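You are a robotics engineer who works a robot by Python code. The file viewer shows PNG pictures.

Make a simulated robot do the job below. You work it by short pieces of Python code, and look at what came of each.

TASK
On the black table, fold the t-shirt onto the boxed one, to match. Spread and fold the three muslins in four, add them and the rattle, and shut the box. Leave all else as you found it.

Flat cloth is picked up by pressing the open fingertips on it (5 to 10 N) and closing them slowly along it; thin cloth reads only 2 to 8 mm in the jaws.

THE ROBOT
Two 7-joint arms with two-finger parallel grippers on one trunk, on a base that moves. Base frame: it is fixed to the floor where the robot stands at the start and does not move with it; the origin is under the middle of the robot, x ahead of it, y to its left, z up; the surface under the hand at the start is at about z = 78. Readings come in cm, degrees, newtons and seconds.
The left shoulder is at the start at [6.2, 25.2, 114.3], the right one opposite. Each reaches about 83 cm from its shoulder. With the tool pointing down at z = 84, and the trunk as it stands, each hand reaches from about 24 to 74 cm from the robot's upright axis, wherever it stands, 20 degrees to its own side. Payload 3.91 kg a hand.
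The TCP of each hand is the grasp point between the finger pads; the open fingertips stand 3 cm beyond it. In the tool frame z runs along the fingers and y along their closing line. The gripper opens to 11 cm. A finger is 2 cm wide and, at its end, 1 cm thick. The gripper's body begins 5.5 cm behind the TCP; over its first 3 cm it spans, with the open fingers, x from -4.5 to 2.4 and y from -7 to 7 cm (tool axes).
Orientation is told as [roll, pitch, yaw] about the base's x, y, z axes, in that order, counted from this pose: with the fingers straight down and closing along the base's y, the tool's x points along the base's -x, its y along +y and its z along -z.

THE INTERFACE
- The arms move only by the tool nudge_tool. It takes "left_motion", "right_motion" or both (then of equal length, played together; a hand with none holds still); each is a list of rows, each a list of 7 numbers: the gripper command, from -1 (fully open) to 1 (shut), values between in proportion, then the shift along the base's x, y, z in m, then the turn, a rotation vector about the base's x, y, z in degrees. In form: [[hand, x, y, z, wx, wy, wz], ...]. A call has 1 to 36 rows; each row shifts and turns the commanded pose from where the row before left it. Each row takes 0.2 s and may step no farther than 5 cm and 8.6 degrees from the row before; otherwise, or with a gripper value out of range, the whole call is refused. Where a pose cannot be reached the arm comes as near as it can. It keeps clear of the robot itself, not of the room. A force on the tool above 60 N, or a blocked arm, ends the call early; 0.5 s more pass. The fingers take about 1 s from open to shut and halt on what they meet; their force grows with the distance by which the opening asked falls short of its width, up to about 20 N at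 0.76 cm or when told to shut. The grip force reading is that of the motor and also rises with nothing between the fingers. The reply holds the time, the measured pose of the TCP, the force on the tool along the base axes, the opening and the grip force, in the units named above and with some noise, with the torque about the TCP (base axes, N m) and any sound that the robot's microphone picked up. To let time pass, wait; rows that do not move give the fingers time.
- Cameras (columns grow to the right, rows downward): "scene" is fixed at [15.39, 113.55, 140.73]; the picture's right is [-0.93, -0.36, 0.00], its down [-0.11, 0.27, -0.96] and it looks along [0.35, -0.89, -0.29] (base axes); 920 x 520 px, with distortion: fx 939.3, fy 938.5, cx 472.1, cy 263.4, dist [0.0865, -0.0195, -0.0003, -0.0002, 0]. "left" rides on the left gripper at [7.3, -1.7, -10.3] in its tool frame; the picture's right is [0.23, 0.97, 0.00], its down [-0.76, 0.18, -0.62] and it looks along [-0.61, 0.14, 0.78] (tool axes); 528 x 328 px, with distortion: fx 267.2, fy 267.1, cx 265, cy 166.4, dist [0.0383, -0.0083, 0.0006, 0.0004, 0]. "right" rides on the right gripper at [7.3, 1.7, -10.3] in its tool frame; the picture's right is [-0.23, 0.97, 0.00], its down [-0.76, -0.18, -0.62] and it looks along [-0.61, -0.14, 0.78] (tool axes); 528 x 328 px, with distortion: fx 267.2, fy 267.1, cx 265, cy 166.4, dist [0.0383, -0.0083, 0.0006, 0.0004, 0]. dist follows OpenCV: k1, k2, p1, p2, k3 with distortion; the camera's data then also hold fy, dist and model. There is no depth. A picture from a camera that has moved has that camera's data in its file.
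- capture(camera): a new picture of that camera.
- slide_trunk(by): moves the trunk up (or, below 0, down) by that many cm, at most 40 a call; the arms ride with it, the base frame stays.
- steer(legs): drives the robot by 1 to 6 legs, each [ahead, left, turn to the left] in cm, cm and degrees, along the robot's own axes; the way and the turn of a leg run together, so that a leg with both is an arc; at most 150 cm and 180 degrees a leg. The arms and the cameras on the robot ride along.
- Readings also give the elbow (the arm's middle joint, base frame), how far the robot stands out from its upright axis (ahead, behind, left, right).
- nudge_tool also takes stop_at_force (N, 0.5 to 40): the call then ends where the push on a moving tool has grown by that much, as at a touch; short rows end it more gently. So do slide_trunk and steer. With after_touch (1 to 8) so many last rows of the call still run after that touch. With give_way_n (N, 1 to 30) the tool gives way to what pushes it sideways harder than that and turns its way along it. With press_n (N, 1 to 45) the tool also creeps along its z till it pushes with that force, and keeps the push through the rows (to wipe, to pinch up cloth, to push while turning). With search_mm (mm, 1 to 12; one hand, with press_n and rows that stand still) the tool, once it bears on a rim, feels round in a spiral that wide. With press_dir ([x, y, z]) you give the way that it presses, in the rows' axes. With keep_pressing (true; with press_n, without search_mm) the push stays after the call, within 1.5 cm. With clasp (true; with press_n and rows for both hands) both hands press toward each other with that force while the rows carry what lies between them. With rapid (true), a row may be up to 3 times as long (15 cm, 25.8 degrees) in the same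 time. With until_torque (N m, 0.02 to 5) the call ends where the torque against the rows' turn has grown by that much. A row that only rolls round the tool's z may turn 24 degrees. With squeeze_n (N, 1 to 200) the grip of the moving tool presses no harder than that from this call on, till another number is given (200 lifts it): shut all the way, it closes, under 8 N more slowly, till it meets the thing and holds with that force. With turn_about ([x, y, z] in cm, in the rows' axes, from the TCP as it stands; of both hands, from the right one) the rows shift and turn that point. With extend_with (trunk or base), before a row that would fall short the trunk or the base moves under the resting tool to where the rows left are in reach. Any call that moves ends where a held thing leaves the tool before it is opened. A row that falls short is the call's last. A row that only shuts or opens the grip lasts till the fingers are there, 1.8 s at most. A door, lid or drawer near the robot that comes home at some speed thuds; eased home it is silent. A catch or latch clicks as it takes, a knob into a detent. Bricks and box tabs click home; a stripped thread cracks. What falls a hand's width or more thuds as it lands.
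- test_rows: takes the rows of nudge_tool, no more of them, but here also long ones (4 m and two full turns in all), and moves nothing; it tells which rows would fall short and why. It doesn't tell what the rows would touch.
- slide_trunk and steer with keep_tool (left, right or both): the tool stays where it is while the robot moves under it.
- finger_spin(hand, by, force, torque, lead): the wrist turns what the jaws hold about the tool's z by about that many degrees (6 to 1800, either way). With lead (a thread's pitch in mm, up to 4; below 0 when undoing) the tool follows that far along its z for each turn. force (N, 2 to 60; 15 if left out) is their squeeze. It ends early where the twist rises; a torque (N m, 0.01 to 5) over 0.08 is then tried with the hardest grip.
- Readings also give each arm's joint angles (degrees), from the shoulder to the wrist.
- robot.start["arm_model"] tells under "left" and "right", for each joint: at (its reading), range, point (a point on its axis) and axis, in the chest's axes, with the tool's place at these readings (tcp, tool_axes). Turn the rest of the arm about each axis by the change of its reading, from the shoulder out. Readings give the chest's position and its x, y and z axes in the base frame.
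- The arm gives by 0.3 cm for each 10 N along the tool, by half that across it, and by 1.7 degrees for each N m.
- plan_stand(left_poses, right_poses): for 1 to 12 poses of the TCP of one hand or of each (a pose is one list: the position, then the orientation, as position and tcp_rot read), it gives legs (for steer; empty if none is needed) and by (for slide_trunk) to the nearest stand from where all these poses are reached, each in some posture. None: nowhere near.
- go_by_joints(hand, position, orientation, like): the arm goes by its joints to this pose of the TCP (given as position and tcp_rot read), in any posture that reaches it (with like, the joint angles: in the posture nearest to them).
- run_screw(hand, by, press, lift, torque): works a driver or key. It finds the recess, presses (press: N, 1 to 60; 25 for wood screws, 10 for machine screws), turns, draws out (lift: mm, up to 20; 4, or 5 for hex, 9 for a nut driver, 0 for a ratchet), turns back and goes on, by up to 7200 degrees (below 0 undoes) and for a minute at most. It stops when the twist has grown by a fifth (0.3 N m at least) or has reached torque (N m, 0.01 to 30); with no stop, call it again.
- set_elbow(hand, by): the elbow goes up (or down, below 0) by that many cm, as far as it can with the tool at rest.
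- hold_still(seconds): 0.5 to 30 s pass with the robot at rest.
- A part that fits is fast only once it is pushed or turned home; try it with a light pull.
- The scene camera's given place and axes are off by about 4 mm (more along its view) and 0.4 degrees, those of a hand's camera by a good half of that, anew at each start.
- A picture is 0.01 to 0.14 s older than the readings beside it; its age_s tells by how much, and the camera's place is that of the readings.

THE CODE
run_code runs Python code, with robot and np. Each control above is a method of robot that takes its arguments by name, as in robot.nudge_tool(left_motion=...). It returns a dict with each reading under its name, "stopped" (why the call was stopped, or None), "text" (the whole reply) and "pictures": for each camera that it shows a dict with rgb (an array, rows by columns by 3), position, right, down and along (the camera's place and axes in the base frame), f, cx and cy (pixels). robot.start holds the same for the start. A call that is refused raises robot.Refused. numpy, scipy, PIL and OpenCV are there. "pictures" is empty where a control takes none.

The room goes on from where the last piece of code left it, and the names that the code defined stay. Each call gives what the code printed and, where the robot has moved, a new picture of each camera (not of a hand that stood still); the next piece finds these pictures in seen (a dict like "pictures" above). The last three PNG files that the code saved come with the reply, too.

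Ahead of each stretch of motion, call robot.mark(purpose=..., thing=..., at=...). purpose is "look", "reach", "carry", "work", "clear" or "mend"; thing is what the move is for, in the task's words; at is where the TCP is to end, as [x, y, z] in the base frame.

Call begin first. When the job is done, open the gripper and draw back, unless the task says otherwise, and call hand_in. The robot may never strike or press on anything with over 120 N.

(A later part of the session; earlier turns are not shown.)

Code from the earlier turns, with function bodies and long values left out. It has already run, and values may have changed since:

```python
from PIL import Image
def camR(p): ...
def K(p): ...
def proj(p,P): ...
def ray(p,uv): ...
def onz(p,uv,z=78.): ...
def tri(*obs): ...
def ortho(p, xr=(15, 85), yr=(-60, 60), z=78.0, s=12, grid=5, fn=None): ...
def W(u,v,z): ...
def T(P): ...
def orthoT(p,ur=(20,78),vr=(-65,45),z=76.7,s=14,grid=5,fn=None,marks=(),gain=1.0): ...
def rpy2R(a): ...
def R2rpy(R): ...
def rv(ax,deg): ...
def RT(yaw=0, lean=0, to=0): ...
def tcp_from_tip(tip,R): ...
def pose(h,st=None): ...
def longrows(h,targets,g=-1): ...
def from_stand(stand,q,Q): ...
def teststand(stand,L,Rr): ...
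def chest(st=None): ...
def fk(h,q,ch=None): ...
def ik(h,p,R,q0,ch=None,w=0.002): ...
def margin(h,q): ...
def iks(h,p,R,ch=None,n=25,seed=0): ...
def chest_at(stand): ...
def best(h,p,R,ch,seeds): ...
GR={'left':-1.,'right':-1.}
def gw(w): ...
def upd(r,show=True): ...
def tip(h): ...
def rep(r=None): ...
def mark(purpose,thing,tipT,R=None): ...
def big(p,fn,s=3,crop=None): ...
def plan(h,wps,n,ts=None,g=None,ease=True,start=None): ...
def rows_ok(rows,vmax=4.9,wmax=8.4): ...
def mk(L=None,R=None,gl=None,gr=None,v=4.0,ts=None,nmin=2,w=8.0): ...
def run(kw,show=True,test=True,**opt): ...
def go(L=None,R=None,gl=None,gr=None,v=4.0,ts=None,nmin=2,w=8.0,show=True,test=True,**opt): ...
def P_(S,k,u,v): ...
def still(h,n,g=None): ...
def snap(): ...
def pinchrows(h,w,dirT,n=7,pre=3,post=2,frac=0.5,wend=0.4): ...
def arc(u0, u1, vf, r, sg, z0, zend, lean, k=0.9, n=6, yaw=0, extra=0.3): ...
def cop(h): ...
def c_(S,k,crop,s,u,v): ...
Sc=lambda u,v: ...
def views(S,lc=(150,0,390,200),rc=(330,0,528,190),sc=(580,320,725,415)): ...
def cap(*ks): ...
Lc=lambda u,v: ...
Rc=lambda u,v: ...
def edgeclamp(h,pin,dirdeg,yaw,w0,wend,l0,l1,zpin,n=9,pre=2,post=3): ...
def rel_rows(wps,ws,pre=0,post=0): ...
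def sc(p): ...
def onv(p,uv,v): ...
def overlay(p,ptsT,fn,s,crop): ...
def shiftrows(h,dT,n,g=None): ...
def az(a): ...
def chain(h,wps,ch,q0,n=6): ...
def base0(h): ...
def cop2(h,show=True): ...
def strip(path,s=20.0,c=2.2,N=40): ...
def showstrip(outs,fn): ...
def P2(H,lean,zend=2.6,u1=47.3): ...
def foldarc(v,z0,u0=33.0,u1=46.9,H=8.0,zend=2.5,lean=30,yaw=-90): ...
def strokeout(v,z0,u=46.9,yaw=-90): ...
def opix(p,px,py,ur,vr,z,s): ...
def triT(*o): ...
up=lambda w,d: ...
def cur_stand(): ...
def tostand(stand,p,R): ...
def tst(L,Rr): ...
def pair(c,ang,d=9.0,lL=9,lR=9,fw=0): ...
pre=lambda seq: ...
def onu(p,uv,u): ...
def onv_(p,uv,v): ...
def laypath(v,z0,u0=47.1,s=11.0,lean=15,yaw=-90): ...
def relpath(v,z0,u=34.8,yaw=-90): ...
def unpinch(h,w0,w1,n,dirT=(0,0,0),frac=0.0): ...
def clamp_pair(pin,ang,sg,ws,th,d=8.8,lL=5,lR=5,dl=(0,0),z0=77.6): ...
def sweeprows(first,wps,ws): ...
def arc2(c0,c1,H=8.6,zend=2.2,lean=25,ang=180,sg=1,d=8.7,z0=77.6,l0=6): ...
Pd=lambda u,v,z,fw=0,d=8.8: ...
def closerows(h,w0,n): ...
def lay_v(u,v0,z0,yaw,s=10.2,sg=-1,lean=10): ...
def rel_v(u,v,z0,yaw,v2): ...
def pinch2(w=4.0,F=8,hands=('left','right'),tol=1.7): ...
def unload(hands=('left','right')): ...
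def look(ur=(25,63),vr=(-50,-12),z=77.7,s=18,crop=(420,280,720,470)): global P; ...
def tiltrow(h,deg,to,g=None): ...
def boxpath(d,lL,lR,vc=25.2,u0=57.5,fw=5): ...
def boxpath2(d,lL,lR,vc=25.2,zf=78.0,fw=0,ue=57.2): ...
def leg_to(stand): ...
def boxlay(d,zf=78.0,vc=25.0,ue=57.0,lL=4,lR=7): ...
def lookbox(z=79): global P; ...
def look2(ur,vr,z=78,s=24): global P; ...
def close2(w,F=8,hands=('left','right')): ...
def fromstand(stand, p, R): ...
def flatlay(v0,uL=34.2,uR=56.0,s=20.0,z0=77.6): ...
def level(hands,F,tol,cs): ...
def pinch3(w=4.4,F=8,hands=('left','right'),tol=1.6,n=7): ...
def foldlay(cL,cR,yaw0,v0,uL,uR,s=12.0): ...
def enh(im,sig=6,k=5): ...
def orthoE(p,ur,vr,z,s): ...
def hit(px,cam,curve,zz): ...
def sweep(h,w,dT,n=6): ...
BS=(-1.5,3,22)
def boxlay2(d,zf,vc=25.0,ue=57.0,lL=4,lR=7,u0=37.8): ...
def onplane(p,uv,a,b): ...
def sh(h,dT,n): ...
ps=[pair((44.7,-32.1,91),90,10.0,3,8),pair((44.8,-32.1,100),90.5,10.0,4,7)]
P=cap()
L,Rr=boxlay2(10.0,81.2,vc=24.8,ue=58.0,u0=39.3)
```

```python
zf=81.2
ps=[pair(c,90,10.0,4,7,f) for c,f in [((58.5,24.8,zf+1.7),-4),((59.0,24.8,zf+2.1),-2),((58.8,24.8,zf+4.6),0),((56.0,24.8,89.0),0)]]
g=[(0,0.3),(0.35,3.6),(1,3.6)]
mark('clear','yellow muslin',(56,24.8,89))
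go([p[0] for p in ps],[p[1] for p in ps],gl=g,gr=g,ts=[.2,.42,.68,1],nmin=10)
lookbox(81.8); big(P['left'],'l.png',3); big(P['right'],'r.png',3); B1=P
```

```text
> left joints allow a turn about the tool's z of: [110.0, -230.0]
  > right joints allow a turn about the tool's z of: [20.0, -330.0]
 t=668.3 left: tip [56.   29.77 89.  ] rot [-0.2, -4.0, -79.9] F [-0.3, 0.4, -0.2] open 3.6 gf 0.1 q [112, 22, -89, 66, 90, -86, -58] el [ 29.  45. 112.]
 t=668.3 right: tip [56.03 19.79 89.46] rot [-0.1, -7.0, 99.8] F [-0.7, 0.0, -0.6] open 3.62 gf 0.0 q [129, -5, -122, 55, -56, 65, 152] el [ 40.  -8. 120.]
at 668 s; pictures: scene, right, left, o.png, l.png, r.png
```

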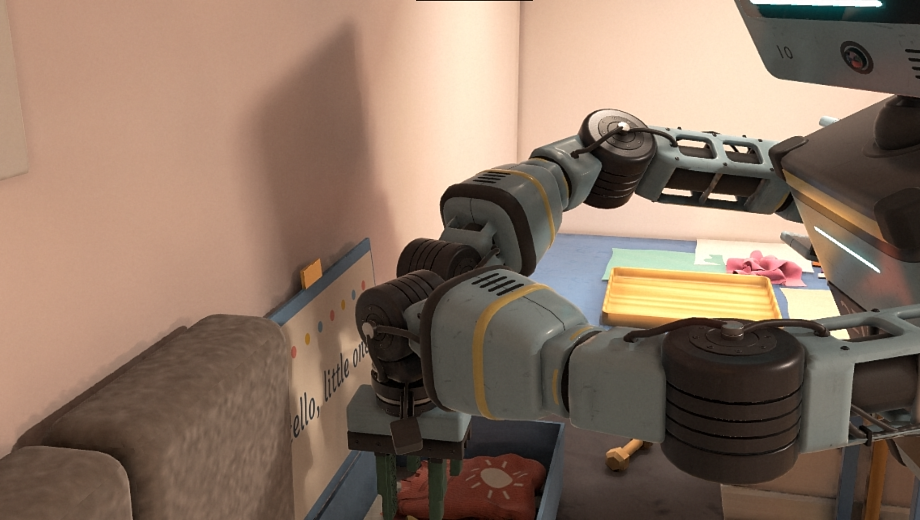

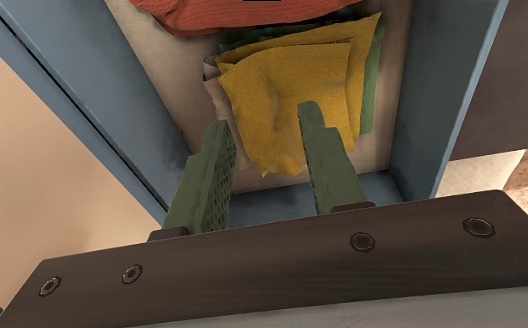

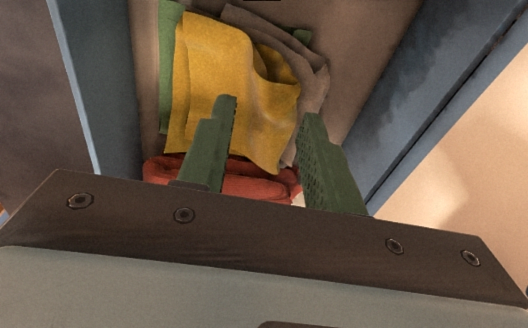

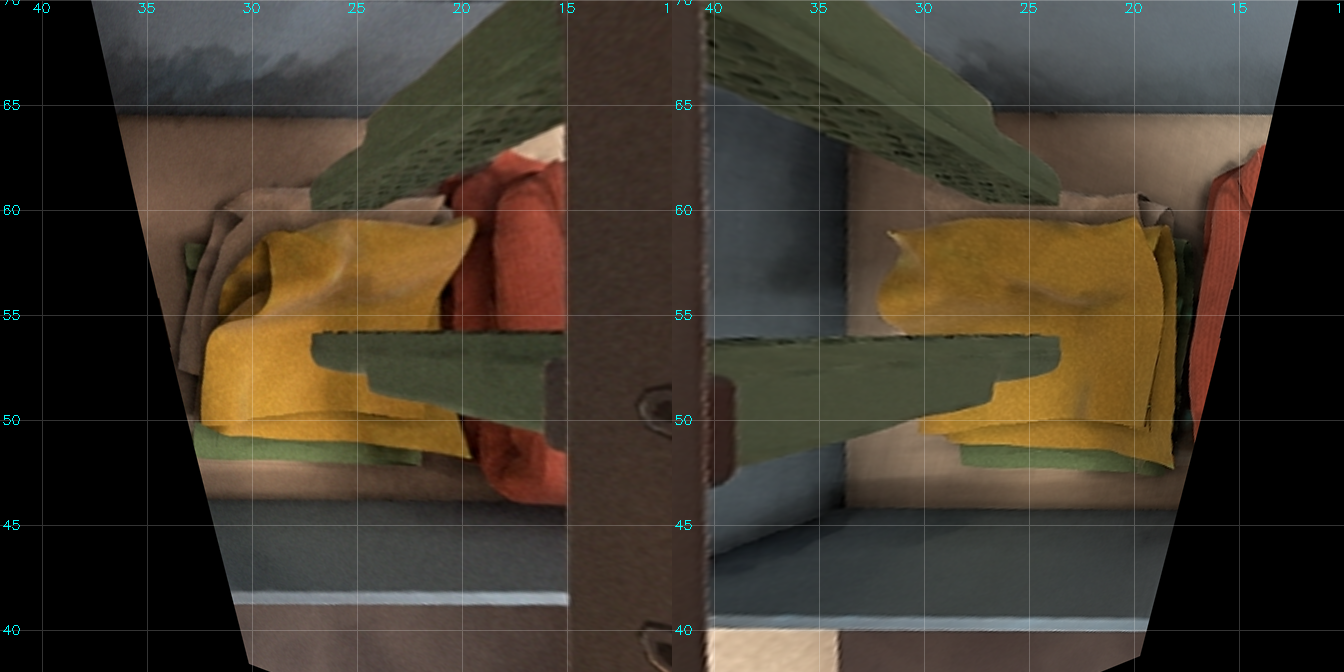

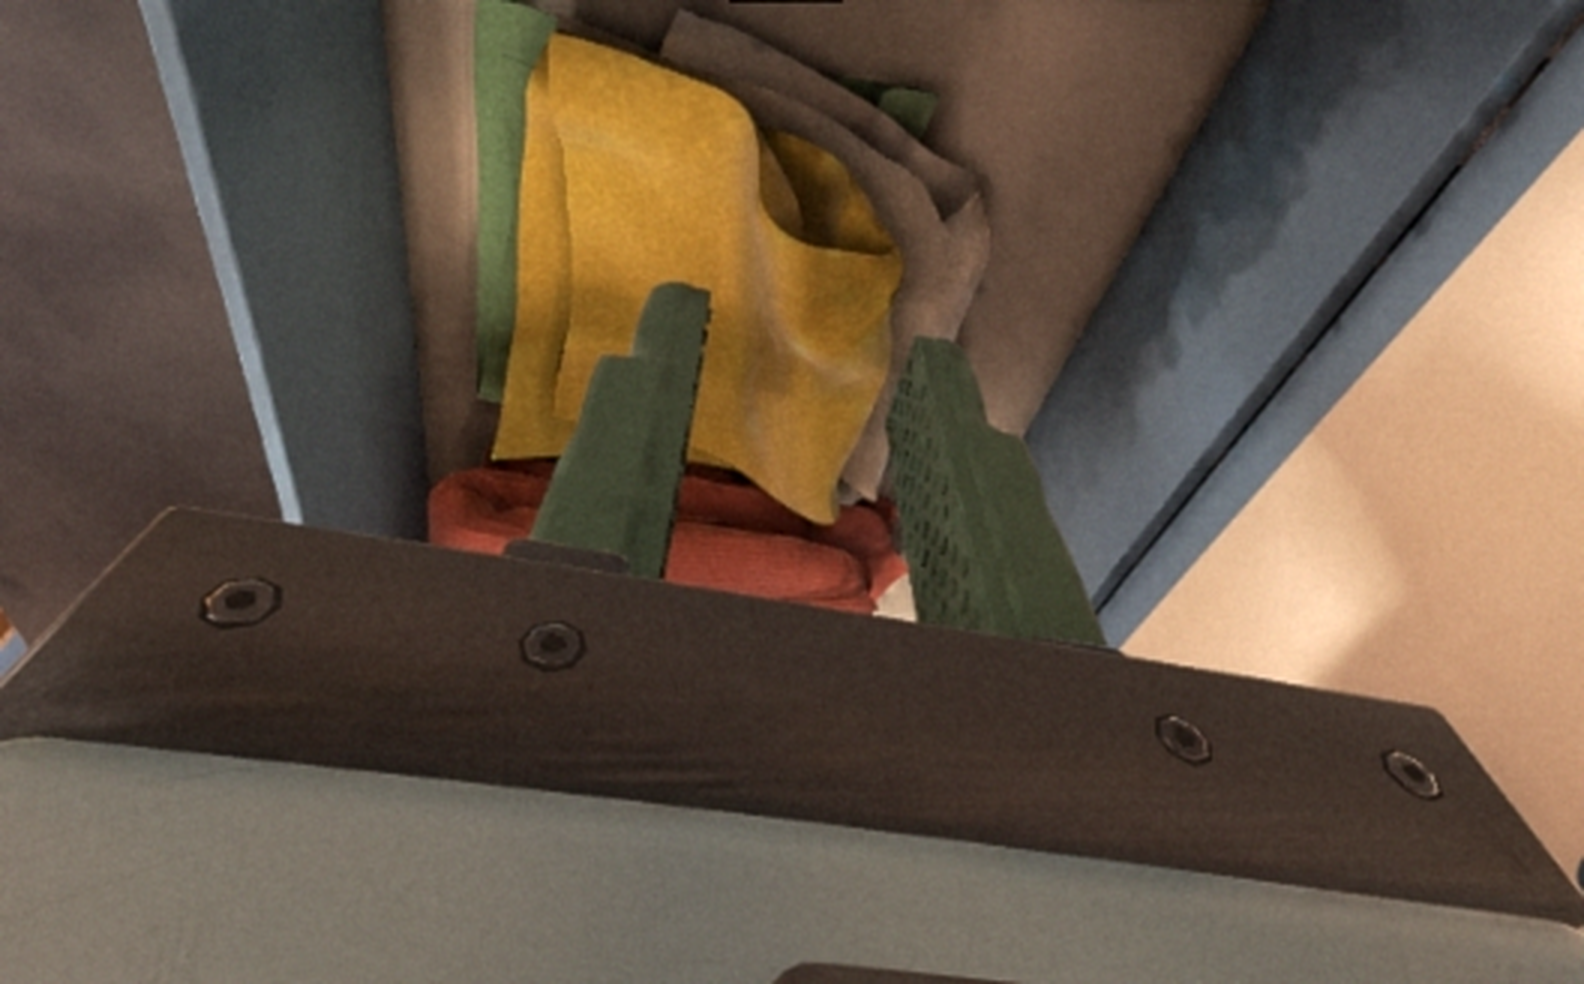

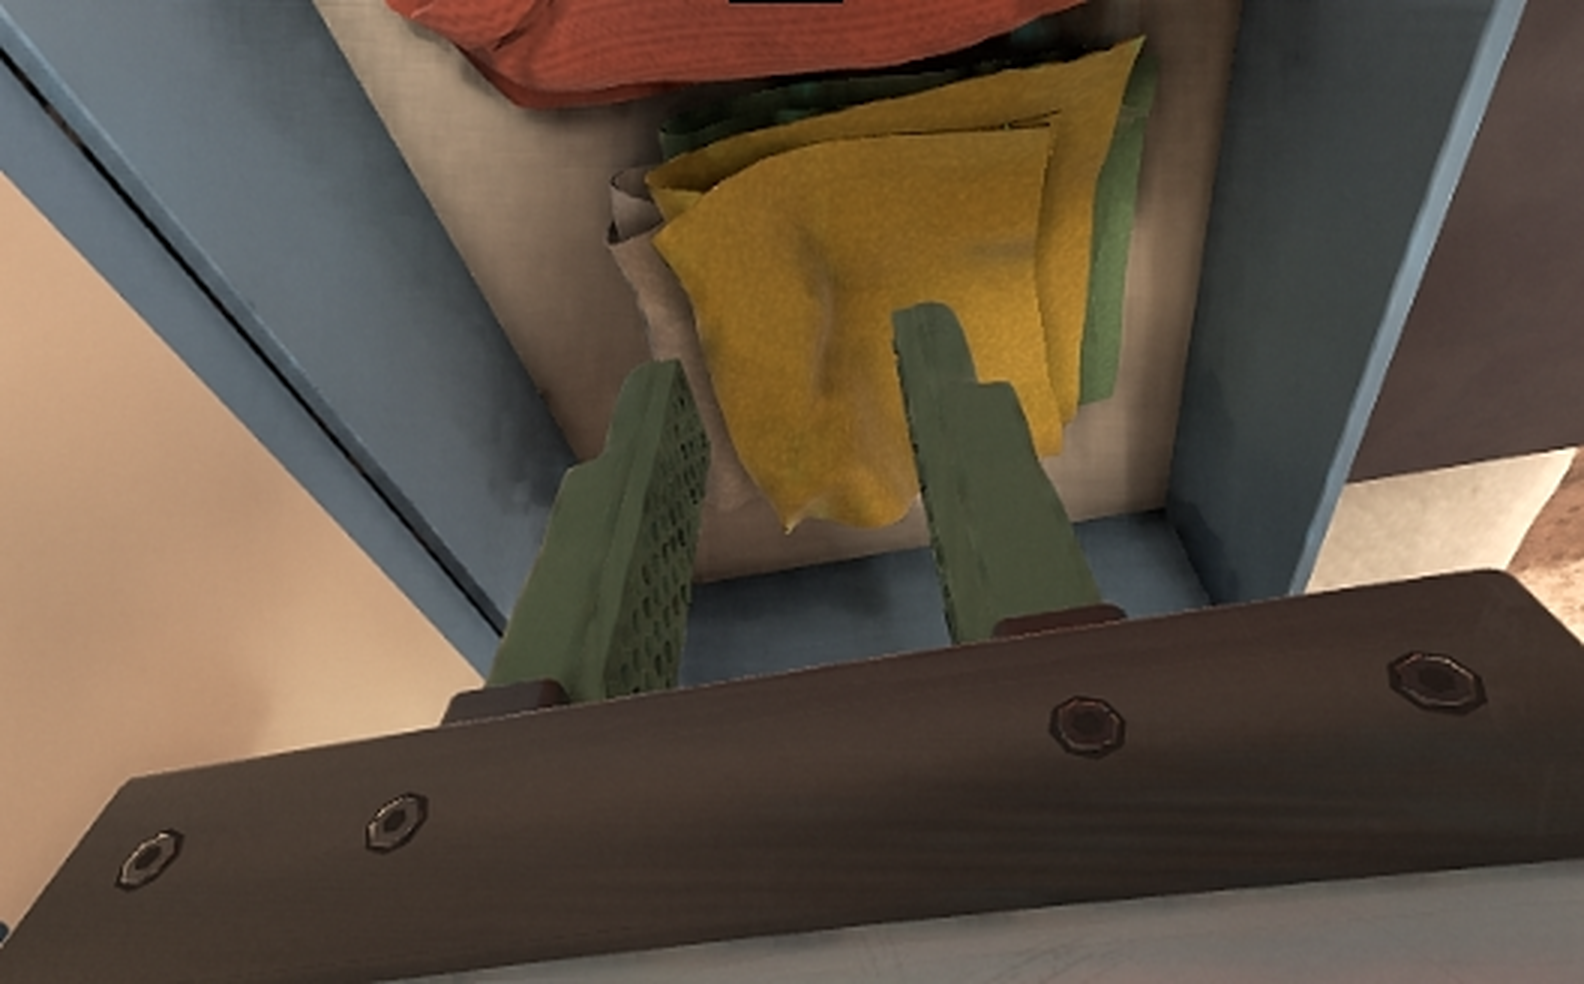

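```python
for nm,l,r in [('back-left tip',(900,255),(790,532)),('back-right',(835,521),(655,238)),('front-right low',(495,458),(1143,38)),('front-left',(550,35),(1060,455)),('top front-right',(557,420),(1050,126)),('arch',(775,225),(880,527))]:
    print(nm,triT((P['left'],(l[0]/3,l[1]/3)),(P['right'],(r[0]/3,r[1]/3))))
a=orthoT(P['left'],(43,67),(24,42),78,30,grid=2); b=orthoT(P['right'],(43,67),(24,42),78.6,30,grid=2)
Image.fromarray(np.hstack([a,b])).save('o.png')
big(P['scene'],'s.png',8,(255,225,395,345))
```

```text
back-left tip (array([58.41, 30.2 , 83.83]), array([0.05, 0.05]))
back-right (array([59.57, 20.01, 82.29]), array([0., 0.]))
front-right low (array([47.62, 18.68, 80.94]), array([0.42, 0.42]))
front-left (array([49.22, 31.98, 80.7 ]), array([0.3, 0.3]))
top front-right (array([49.54, 20.42, 80.4 ]), array([0.38, 0.38]))
arch (array([55.41, 30.36, 84.16]), array([0.08, 0.08]))
at 668 s; pictures: o.png, s.png
```

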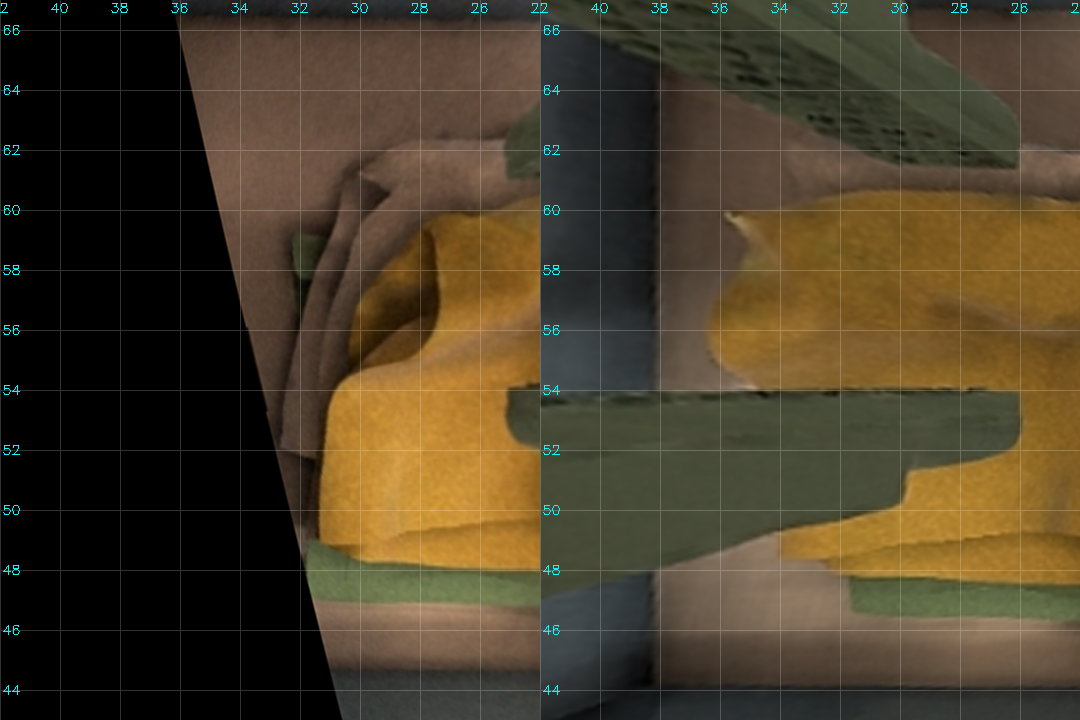

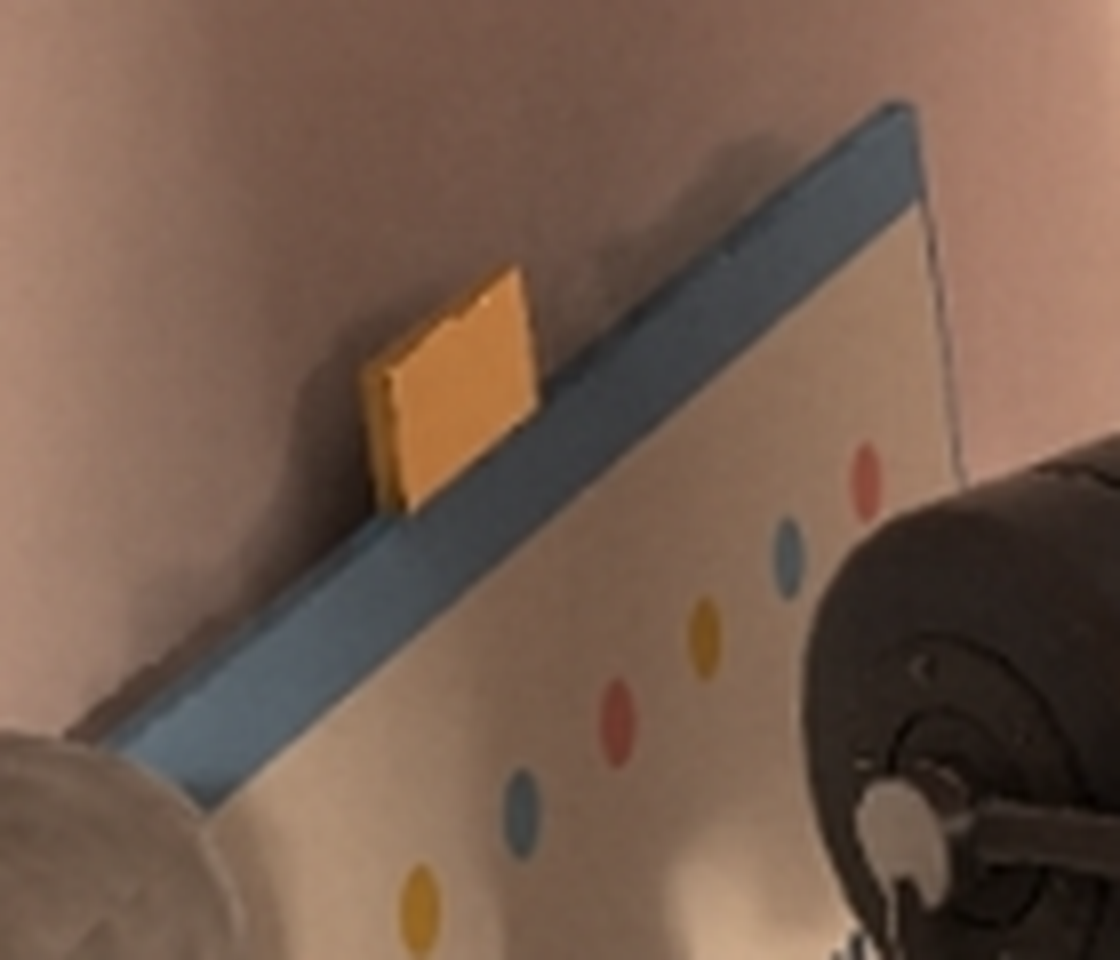

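```python
rc=(36.05,-9.25)
for yaw,lean,to in[(-112.5,0,0),(-112.5,12,-112.5),(67.5,0,0)]:
    Rg=RT(yaw,lean,to)
    L=[((50,24,95),RT(-90 if yaw<0 else -30)),((40,4,93),RT(-105 if yaw<0 else 40)),((rc[0],rc[1],85),Rg),((rc[0],rc[1],78.2),Rg)]
    Rr=[((50,8,96),RT(-255)),((40,-18,98),RT(-220)),((36,-30,100),RT(-200)),((36,-31,100),RT(-200))]
    print(yaw,lean,tst(L,Rr))
```

```text
-112.5 0 left hand would fall short: row 3, 4 (row 3: the arm would meet the robot's body; short by 2.5 cm and 1.0 degrees; no clear posture reaches the last pose from here; it does with the base -7.1 cm ahead and -7.1 to the left; it does with the tool turned by [-3.0, -15.0, 0.0] degrees about the base axes; with extend_with the robot looks for a place from which the rows are in reach)
-112.5 12 every row is in reach
67.5 0 left hand would fall short: row 3, 4 (row 3: the arm would meet the robot's body; short by 2.5 cm and 4.0 degrees; no clear posture reaches the last pose from here; it does with the base -7.1 cm ahead and -7.1 to the left; it does with the tool turned by [-3.0, -15.0, 0.0] degrees about the base axes; with extend_with the robot looks for a place from which the rows are in reach)
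at 668 s; pictures: scene
```

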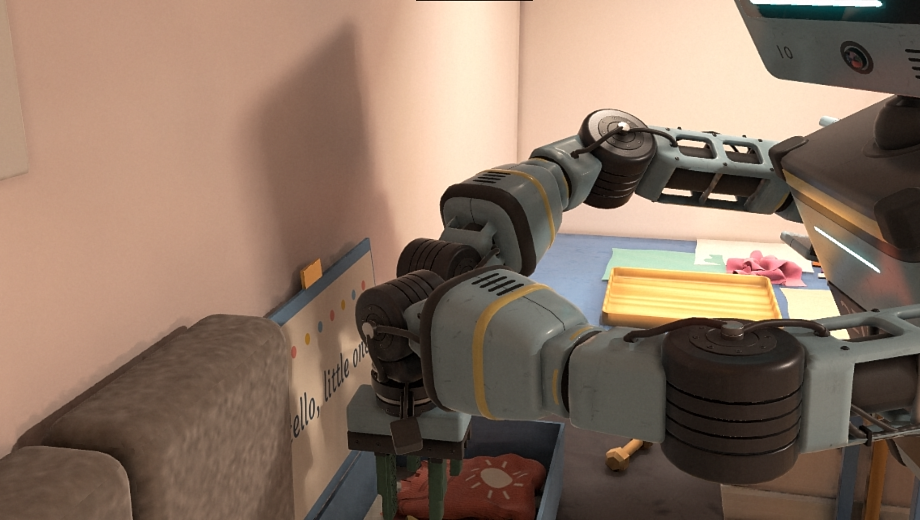

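```python
tabp=W(69.3,19.3,111)
ims=[]
for k in ['S0','S1','S24','S25','S26','S27','S28','S29','S33','S35','S36','G3','G18']:
    for c,p in globals()[k].items():
        if c=='scene' or not isinstance(p,dict) or 'rgb' not in p: continue
        if (tabp-p['position'])@p['along']<=0: continue
        q=np.array(proj(p,tabp)).ravel()
        if 0<q[0]<528 and 0<q[1]<328: print(k,c,q.round(0),T(p['position']).round(0))
```

```text
S24 left [ 11. 215.] [ 54.   3. 118.]
at 668 s; pictures: none, as the robot has not moved
```

```python
Rp=RT(-90,3,-90)
mark('work','yellow muslin',(56.8,29.7,80.5),Rp)
L=[((56.2,29.8,88.5),RT(-90,4,-90)),((56.5,29.75,87),Rp),((56.8,29.7,84.8),Rp)]
Rr=[((52.5,13,95),RT(-268,5,90)),((43,-10,99),RT(-255)),((34,-30,100),RT(-240))]
go(L,Rr,gl=1.6,ts=[.25,.62,1],v=4.5,show=False)
r=run({'left_motion':[[GR['left'],0,0,-0.005,0,0,0] for _ in range(11)]},stop_at_force=4)
P=cap(); big(P['left'],'l.png',4,(80,0,400,220))
```

```text
> left joints allow a turn about the tool's z of: [110.0, -230.0]
 t=675.5 left: tip [56.8  29.69 79.38] rot [0.0, -3.0, -80.1] F [-0.3, -0.2, 1.8] open 1.63 gf 0.8 q [103, 18, -90, 58, 85, -78, -62] el [ 29.  43. 107.]
 t=675.5 right: tip [ 34.02 -29.96 100.05] rot [-0.1, 0.0, 129.8] F [-0.8, 0.1, -0.5] open 3.62 gf 0.1 q [150, 98, -103, 141, -77, 106, 118] el [ 16. -53. 113.]
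at 675 s; pictures: scene, right, left, l.png
```

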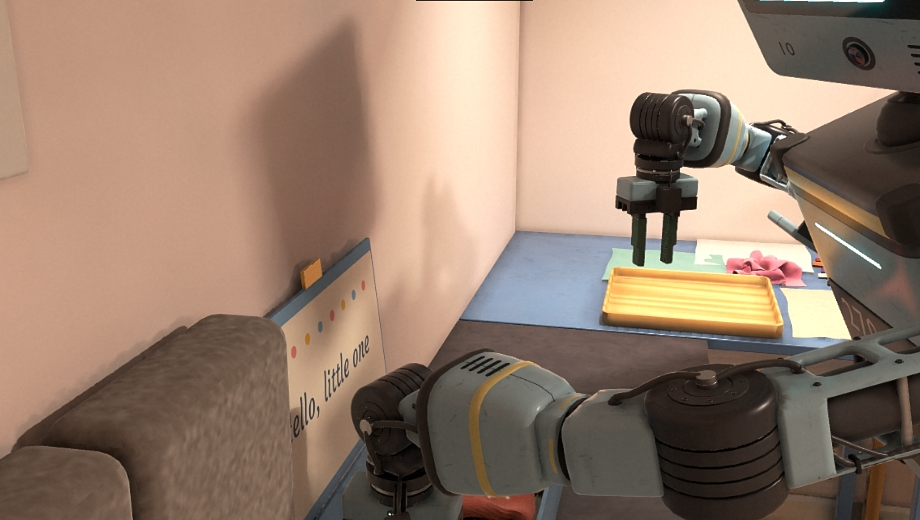

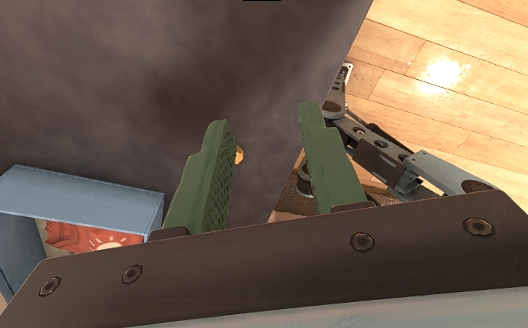

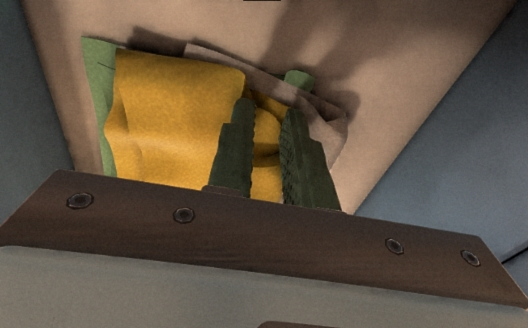

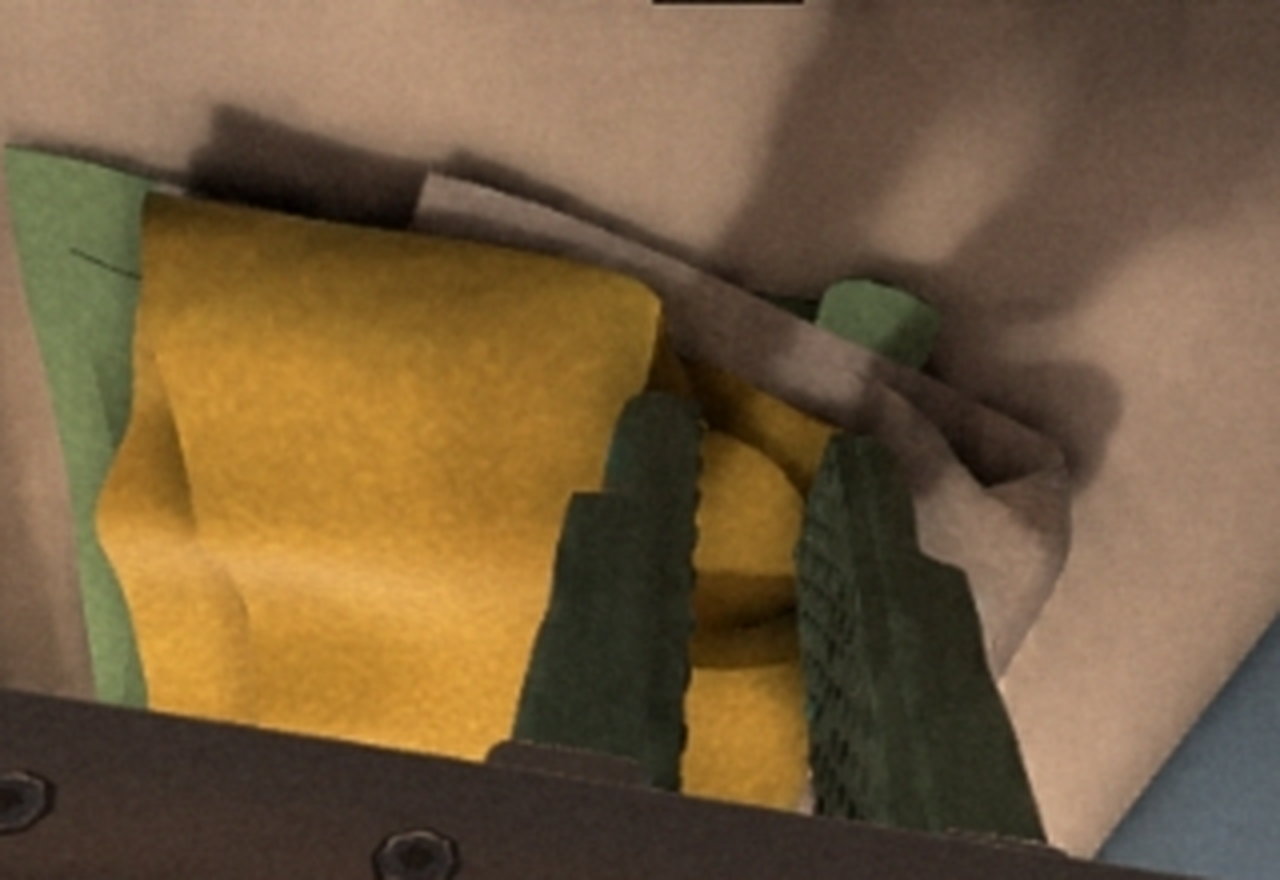

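```python
mark('reach','rattle',(36.05,-9.25,78.2),RT(-112.5,12,-112.5))
go([((56.8,29.7,85),Rp),((54.5,28.0,90),RT(-92,4,-92))],None,gl=[(0,1.6),(0.5,1.6),(1,3.6)],nmin=6)
P=cap(); B2=P; big(P['left'],'l.png',4,(100,0,420,240))
```

```text
> left joints allow a turn about the tool's z of: [110.0, -220.0]
 t=677.0 left: tip [54.49 28.08 89.94] rot [0.3, -3.8, -81.9] F [-0.4, -0.1, 0.0] open 3.55 gf 0.1 q [112, 24, -87, 73, 89, -88, -55] el [ 28.  46. 112.]
 t=677.0 right: tip [ 34.03 -29.95 100.06] rot [-0.1, 0.0, 129.8] F [-0.7, -0.3, -0.5] open 3.62 gf 0.1 q [150, 97, -103, 141, -76, 106, 118] el [ 16. -53. 113.]
at 677 s; pictures: scene, left, l.png
```

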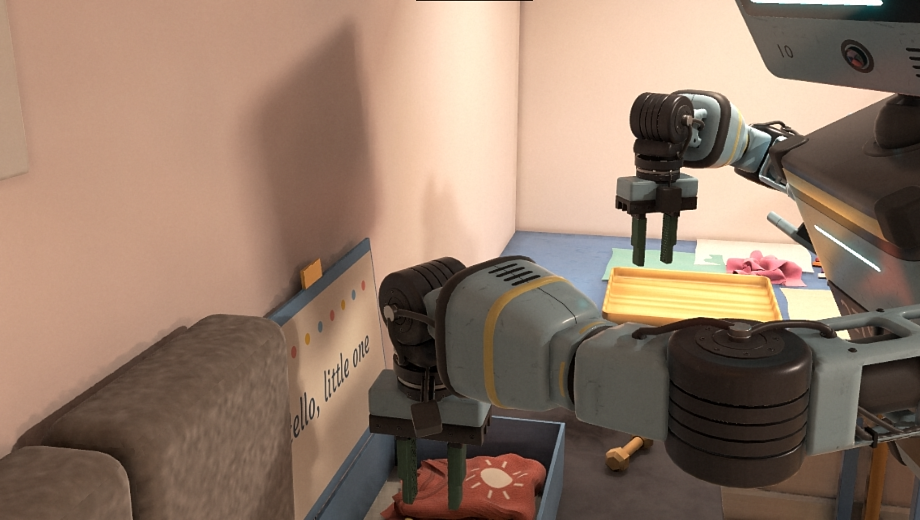

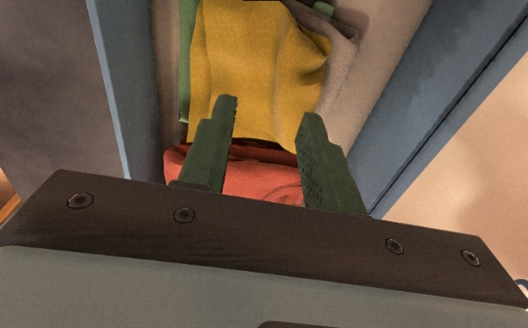

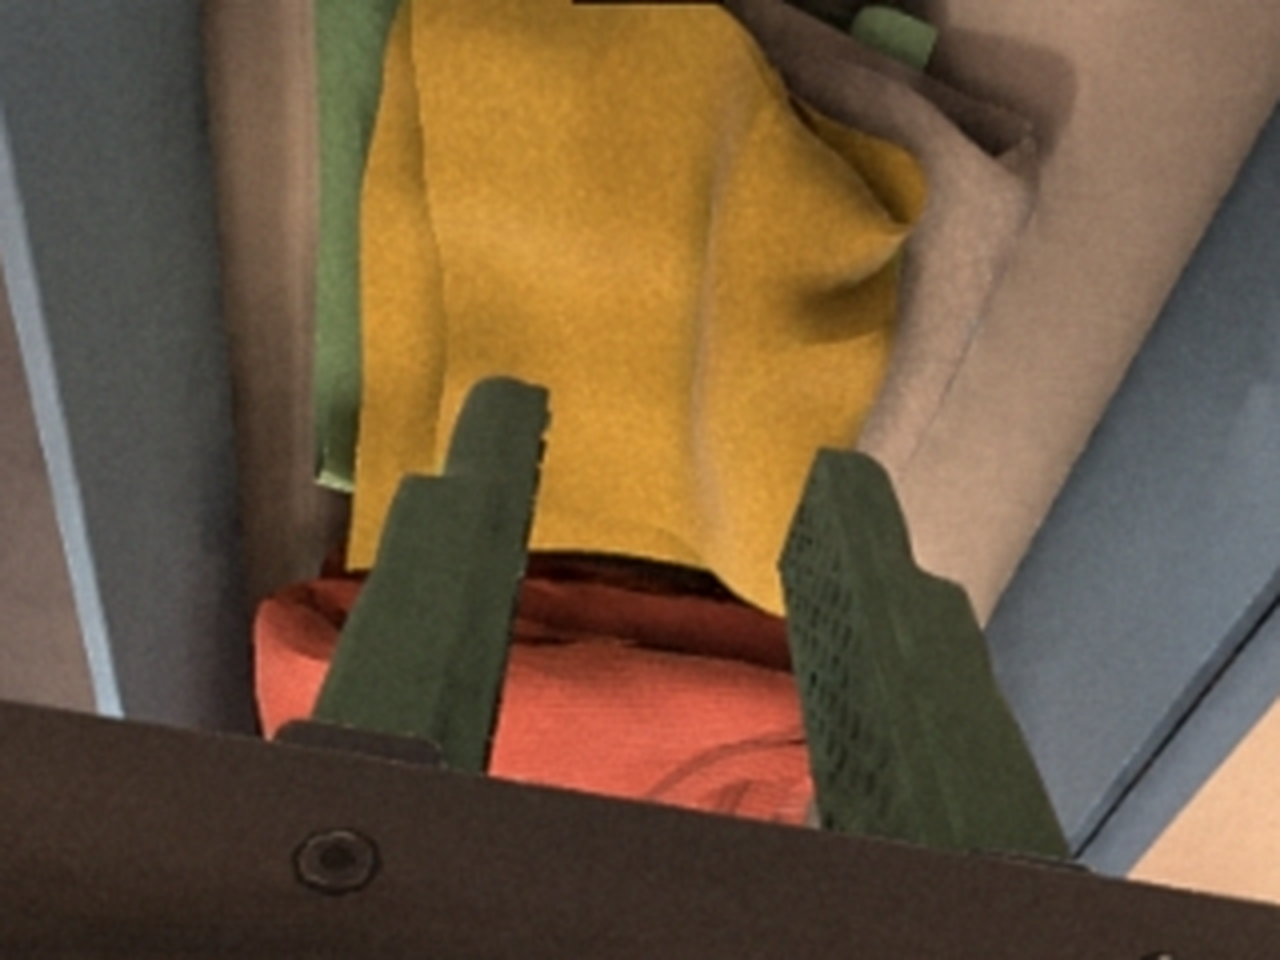

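```python
Rg=RT(-112.5,12,-112.5)
go([((48.5,18,93),RT(-98,6,-98)),((40.5,1.5,92),RT(-108,10,-108)),((36.6,-7.9,84.5),Rg)],None,gl=4.6,v=4.5)
P=cap(); RA=P
Image.fromarray(orthoT(P['left'],(28,44),(-18,-2),79.2,50,grid=1)).save('o.png'); big(P['left'],'l.png',3)
```

```text
> left joints allow a turn about the tool's z of: [140.0, -200.0]
 t=680.0 left: tip [36.6  -8.01 84.44] rot [-0.3, -12.1, -102.7] F [0.0, 0.2, -0.3] open 4.56 gf 0.0 q [105, -11, -93, 84, 85, -78, -30] el [ 32.  26. 108.]
 t=680.0 right: tip [ 34.03 -29.97 100.06] rot [-0.1, 0.1, 129.8] F [-0.8, 0.0, -0.8] open 3.62 gf 0.1 q [150, 97, -103, 141, -77, 106, 118] el [ 16. -53. 113.]
at 680 s; pictures: scene, left, o.png, l.png
```

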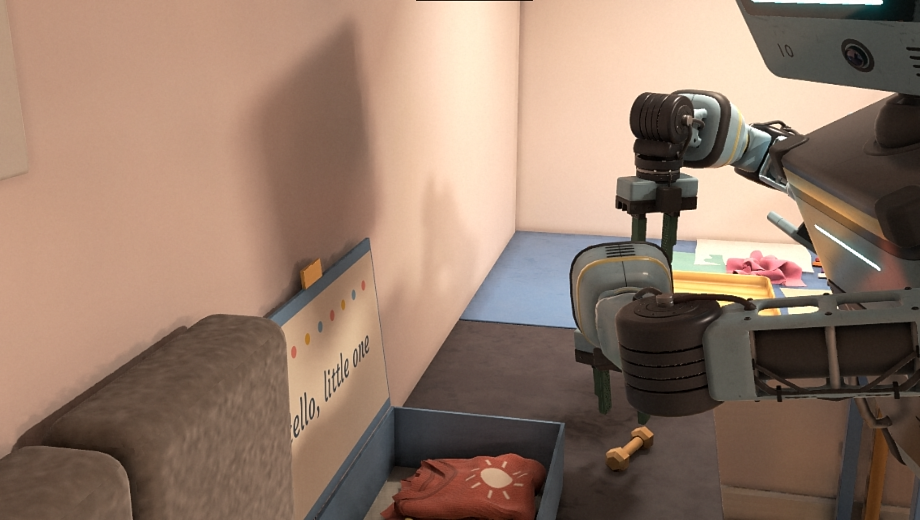

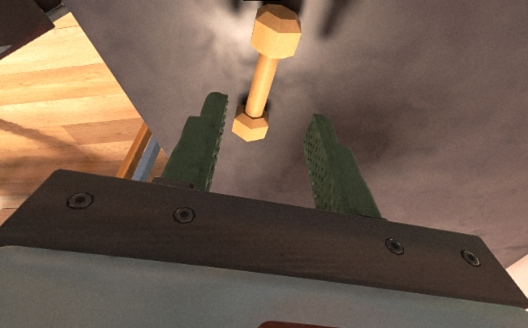

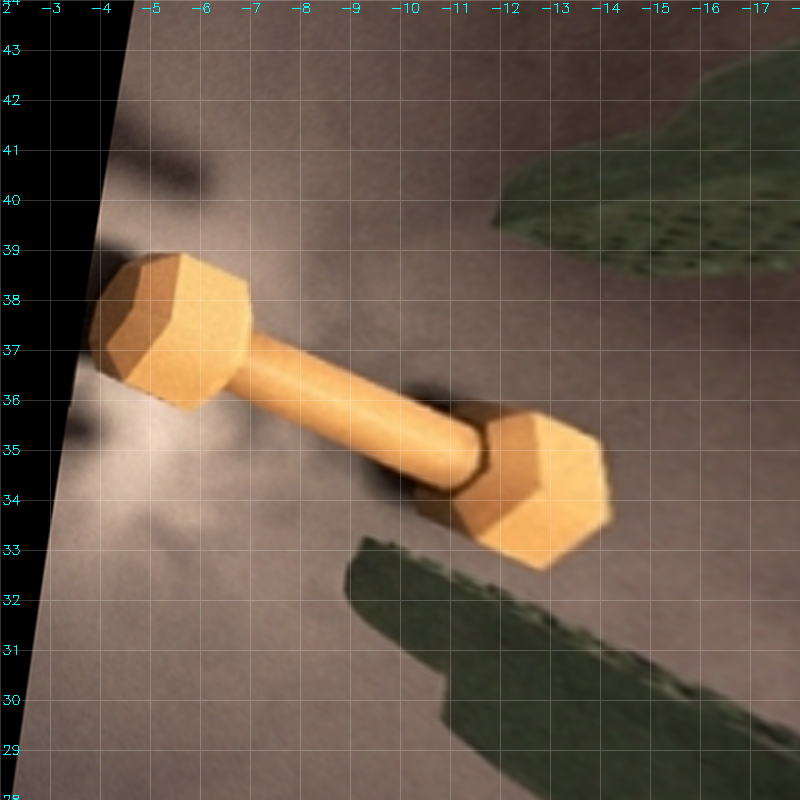

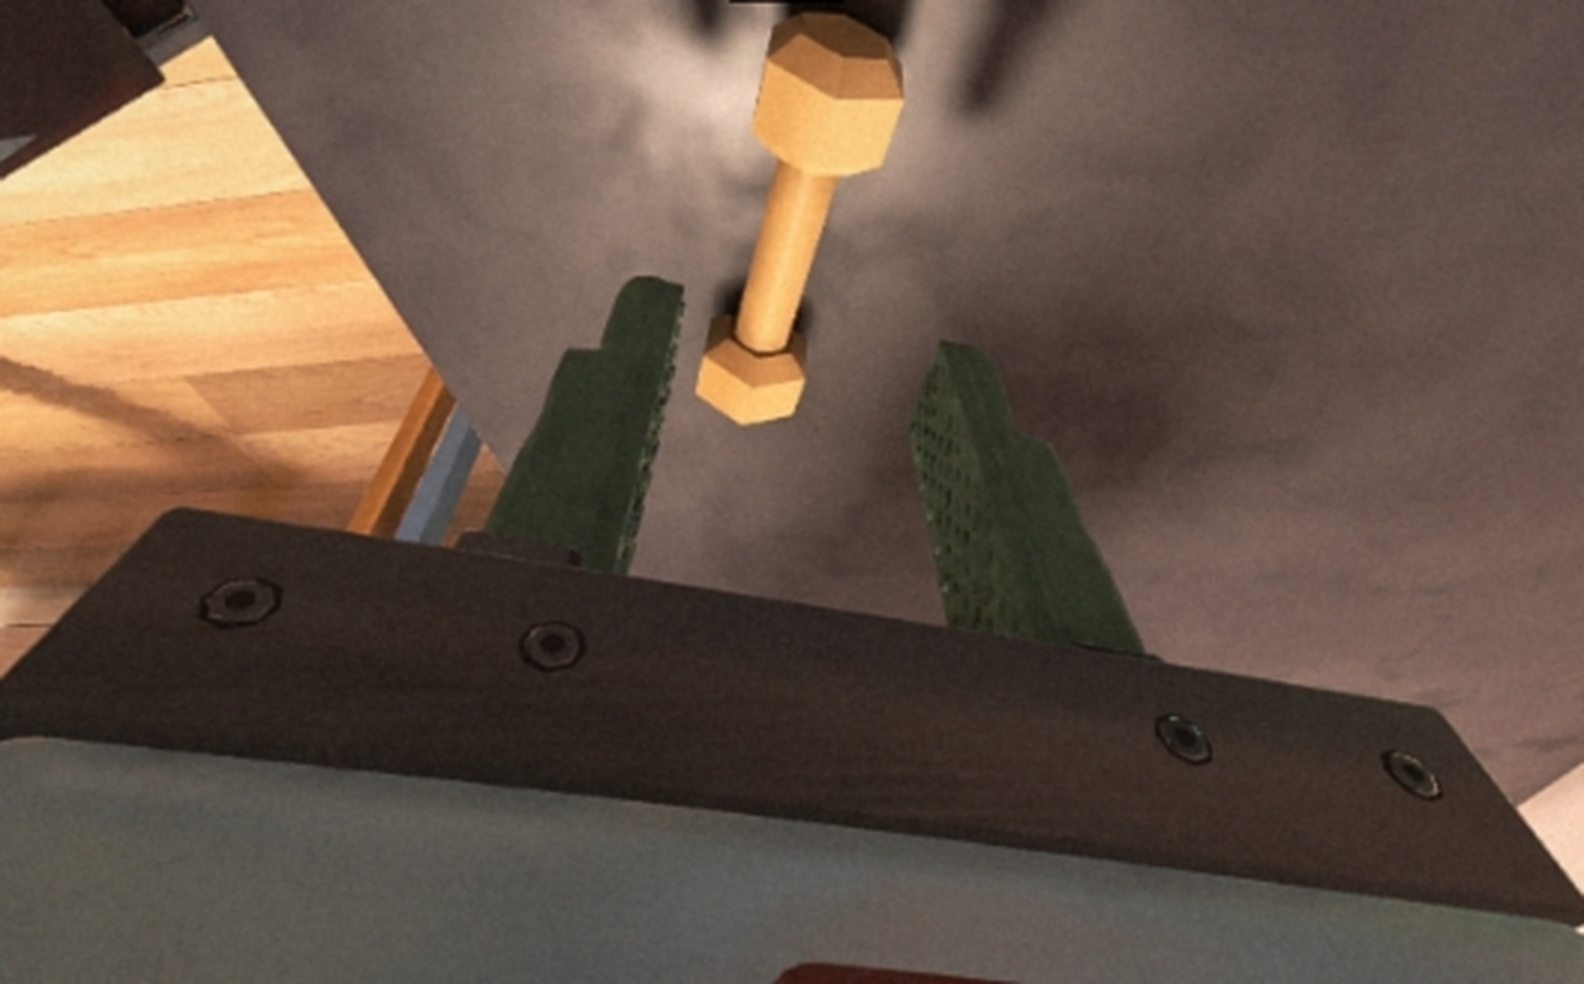

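```python
Rg=RT(-114.3,12,-114.3)
Rpl=rv(W(1,0,0),9)@RT(0,12,0)
print(T(Rpl[:,2]).round(2))
tp=W(59.3,35.0,78.9); c=tcp_from_tip(tp,Rpl)
pts=np.array([T(c+Rpl@np.array([x,y,-5.5])) for x in np.linspace(-4.5,2.4,8) for y in np.linspace(-5.9,5.9,40)])
m=pts[:,1]>37.5; print('rail over the wall: lowest',pts[m][:,2].min().round(2),'max v',pts[:,1].max().round(1),'lowest overall',pts[:,2].min().round(1))
print(tst([((35.75,-9.0,78.45),Rg),((36.2,-8,90),Rg),((44,14,93),RT(-60,12,-60)),((54,32,91),RT(-10,12,-10)),((58.5,34.3,86),Rpl),((59.3,35,78.9),Rpl)],None))
mark('reach','rattle',(35.75,-9.0,78.45),Rg)
go([((35.95,-8.55,81),Rg),((35.75,-9.0,78.45),Rg)],None,gl=4.0,nmin=5,show=False)
r=run({'left_motion':[[gw(2.6),0,0,0,0,0,0],[gw(1.6),0,0,0,0,0,0],[1.,0,0,0,0,0,0],[1.,0,0,0,0,0,0]]},test=False)
```

```text
[ 0.21  0.15 -0.97]
rail over the wall: lowest 87.21 max v 39.6 lowest overall 85.7
every row is in reach
  > left joints allow a turn about the tool's z of: [140.0, -210.0]
 t=683.0 left: tip [35.73 -8.92 78.51] rot [0.1, -11.8, -104.2] F [0.0, -0.1, -0.3] open 1.28 gf 19.8 q [100, -13, -99, 80, 81, -73, -32] el [ 31.  25. 105.]
 t=683.0 right: tip [ 34.03 -29.95 100.06] rot [-0.1, 0.0, 129.8] F [-0.8, 0.0, -0.8] open 3.62 gf 0.0 q [150, 97, -103, 141, -76, 106, 118] el [ 16. -53. 113.]
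at 683 s; pictures: scene, left
```

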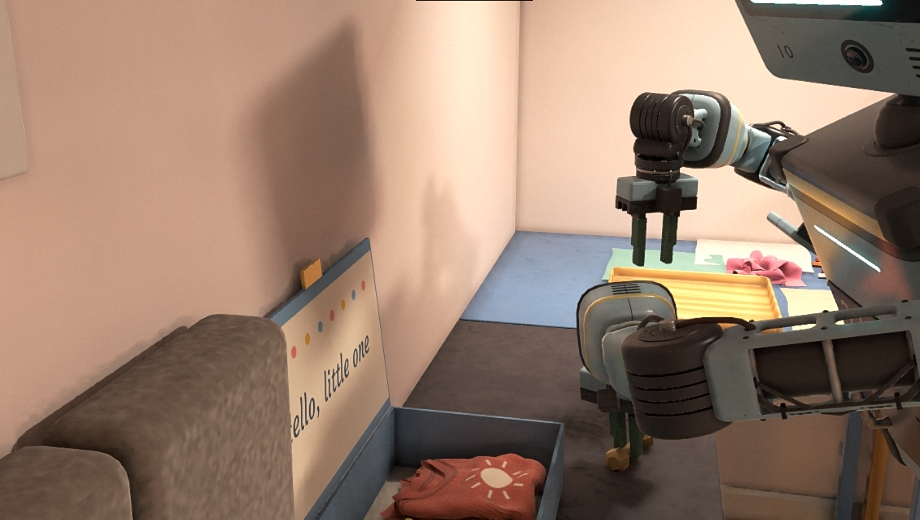

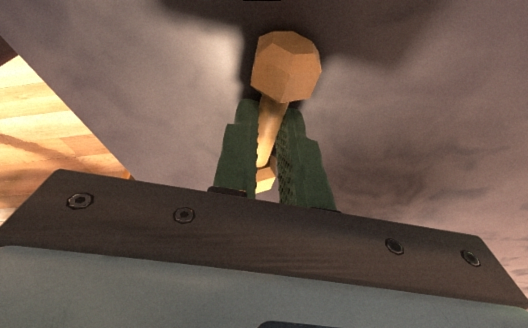

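```python
mark('carry','rattle',(59.3,35,78.9),Rpl)
go([((36.3,-7.5,89.5),RT(-110,12,-110)),((44,13,92),RT(-62,12,-62)),((54.5,31,90.5),rv(W(1,0,0),5)@RT(-10,12,-10)),((58.9,34.7,84.5),Rpl)],None,v=4.0)
P=cap(); RB=P
Image.fromarray(np.hstack([orthoT(P['left'],(44,70),(24,42),78,30,grid=1),orthoT(P['left'],(44,70),(24,42),86.7,30,grid=1)])).save('o.png'); big(P['left'],'l.png',3)
```

```text
> left joints allow a turn about the tool's z of: [210.0, -140.0]
 t=689.2 left: tip [58.96 34.69 84.5 ] rot [9.0, -12.2, 7.8] F [-0.3, 0.0, -0.5] open 1.28 gf 20.2 q [109, 25, -92, 71, 71, -78, 36] el [ 28.  46. 110.]
 t=689.2 right: tip [ 34.03 -29.95 100.06] rot [-0.1, 0.0, 129.8] F [-0.7, -0.1, -0.6] open 3.62 gf 0.1 q [150, 97, -103, 141, -76, 106, 118] el [ 16. -53. 113.]
at 689 s; pictures: scene, left, o.png, l.png
```

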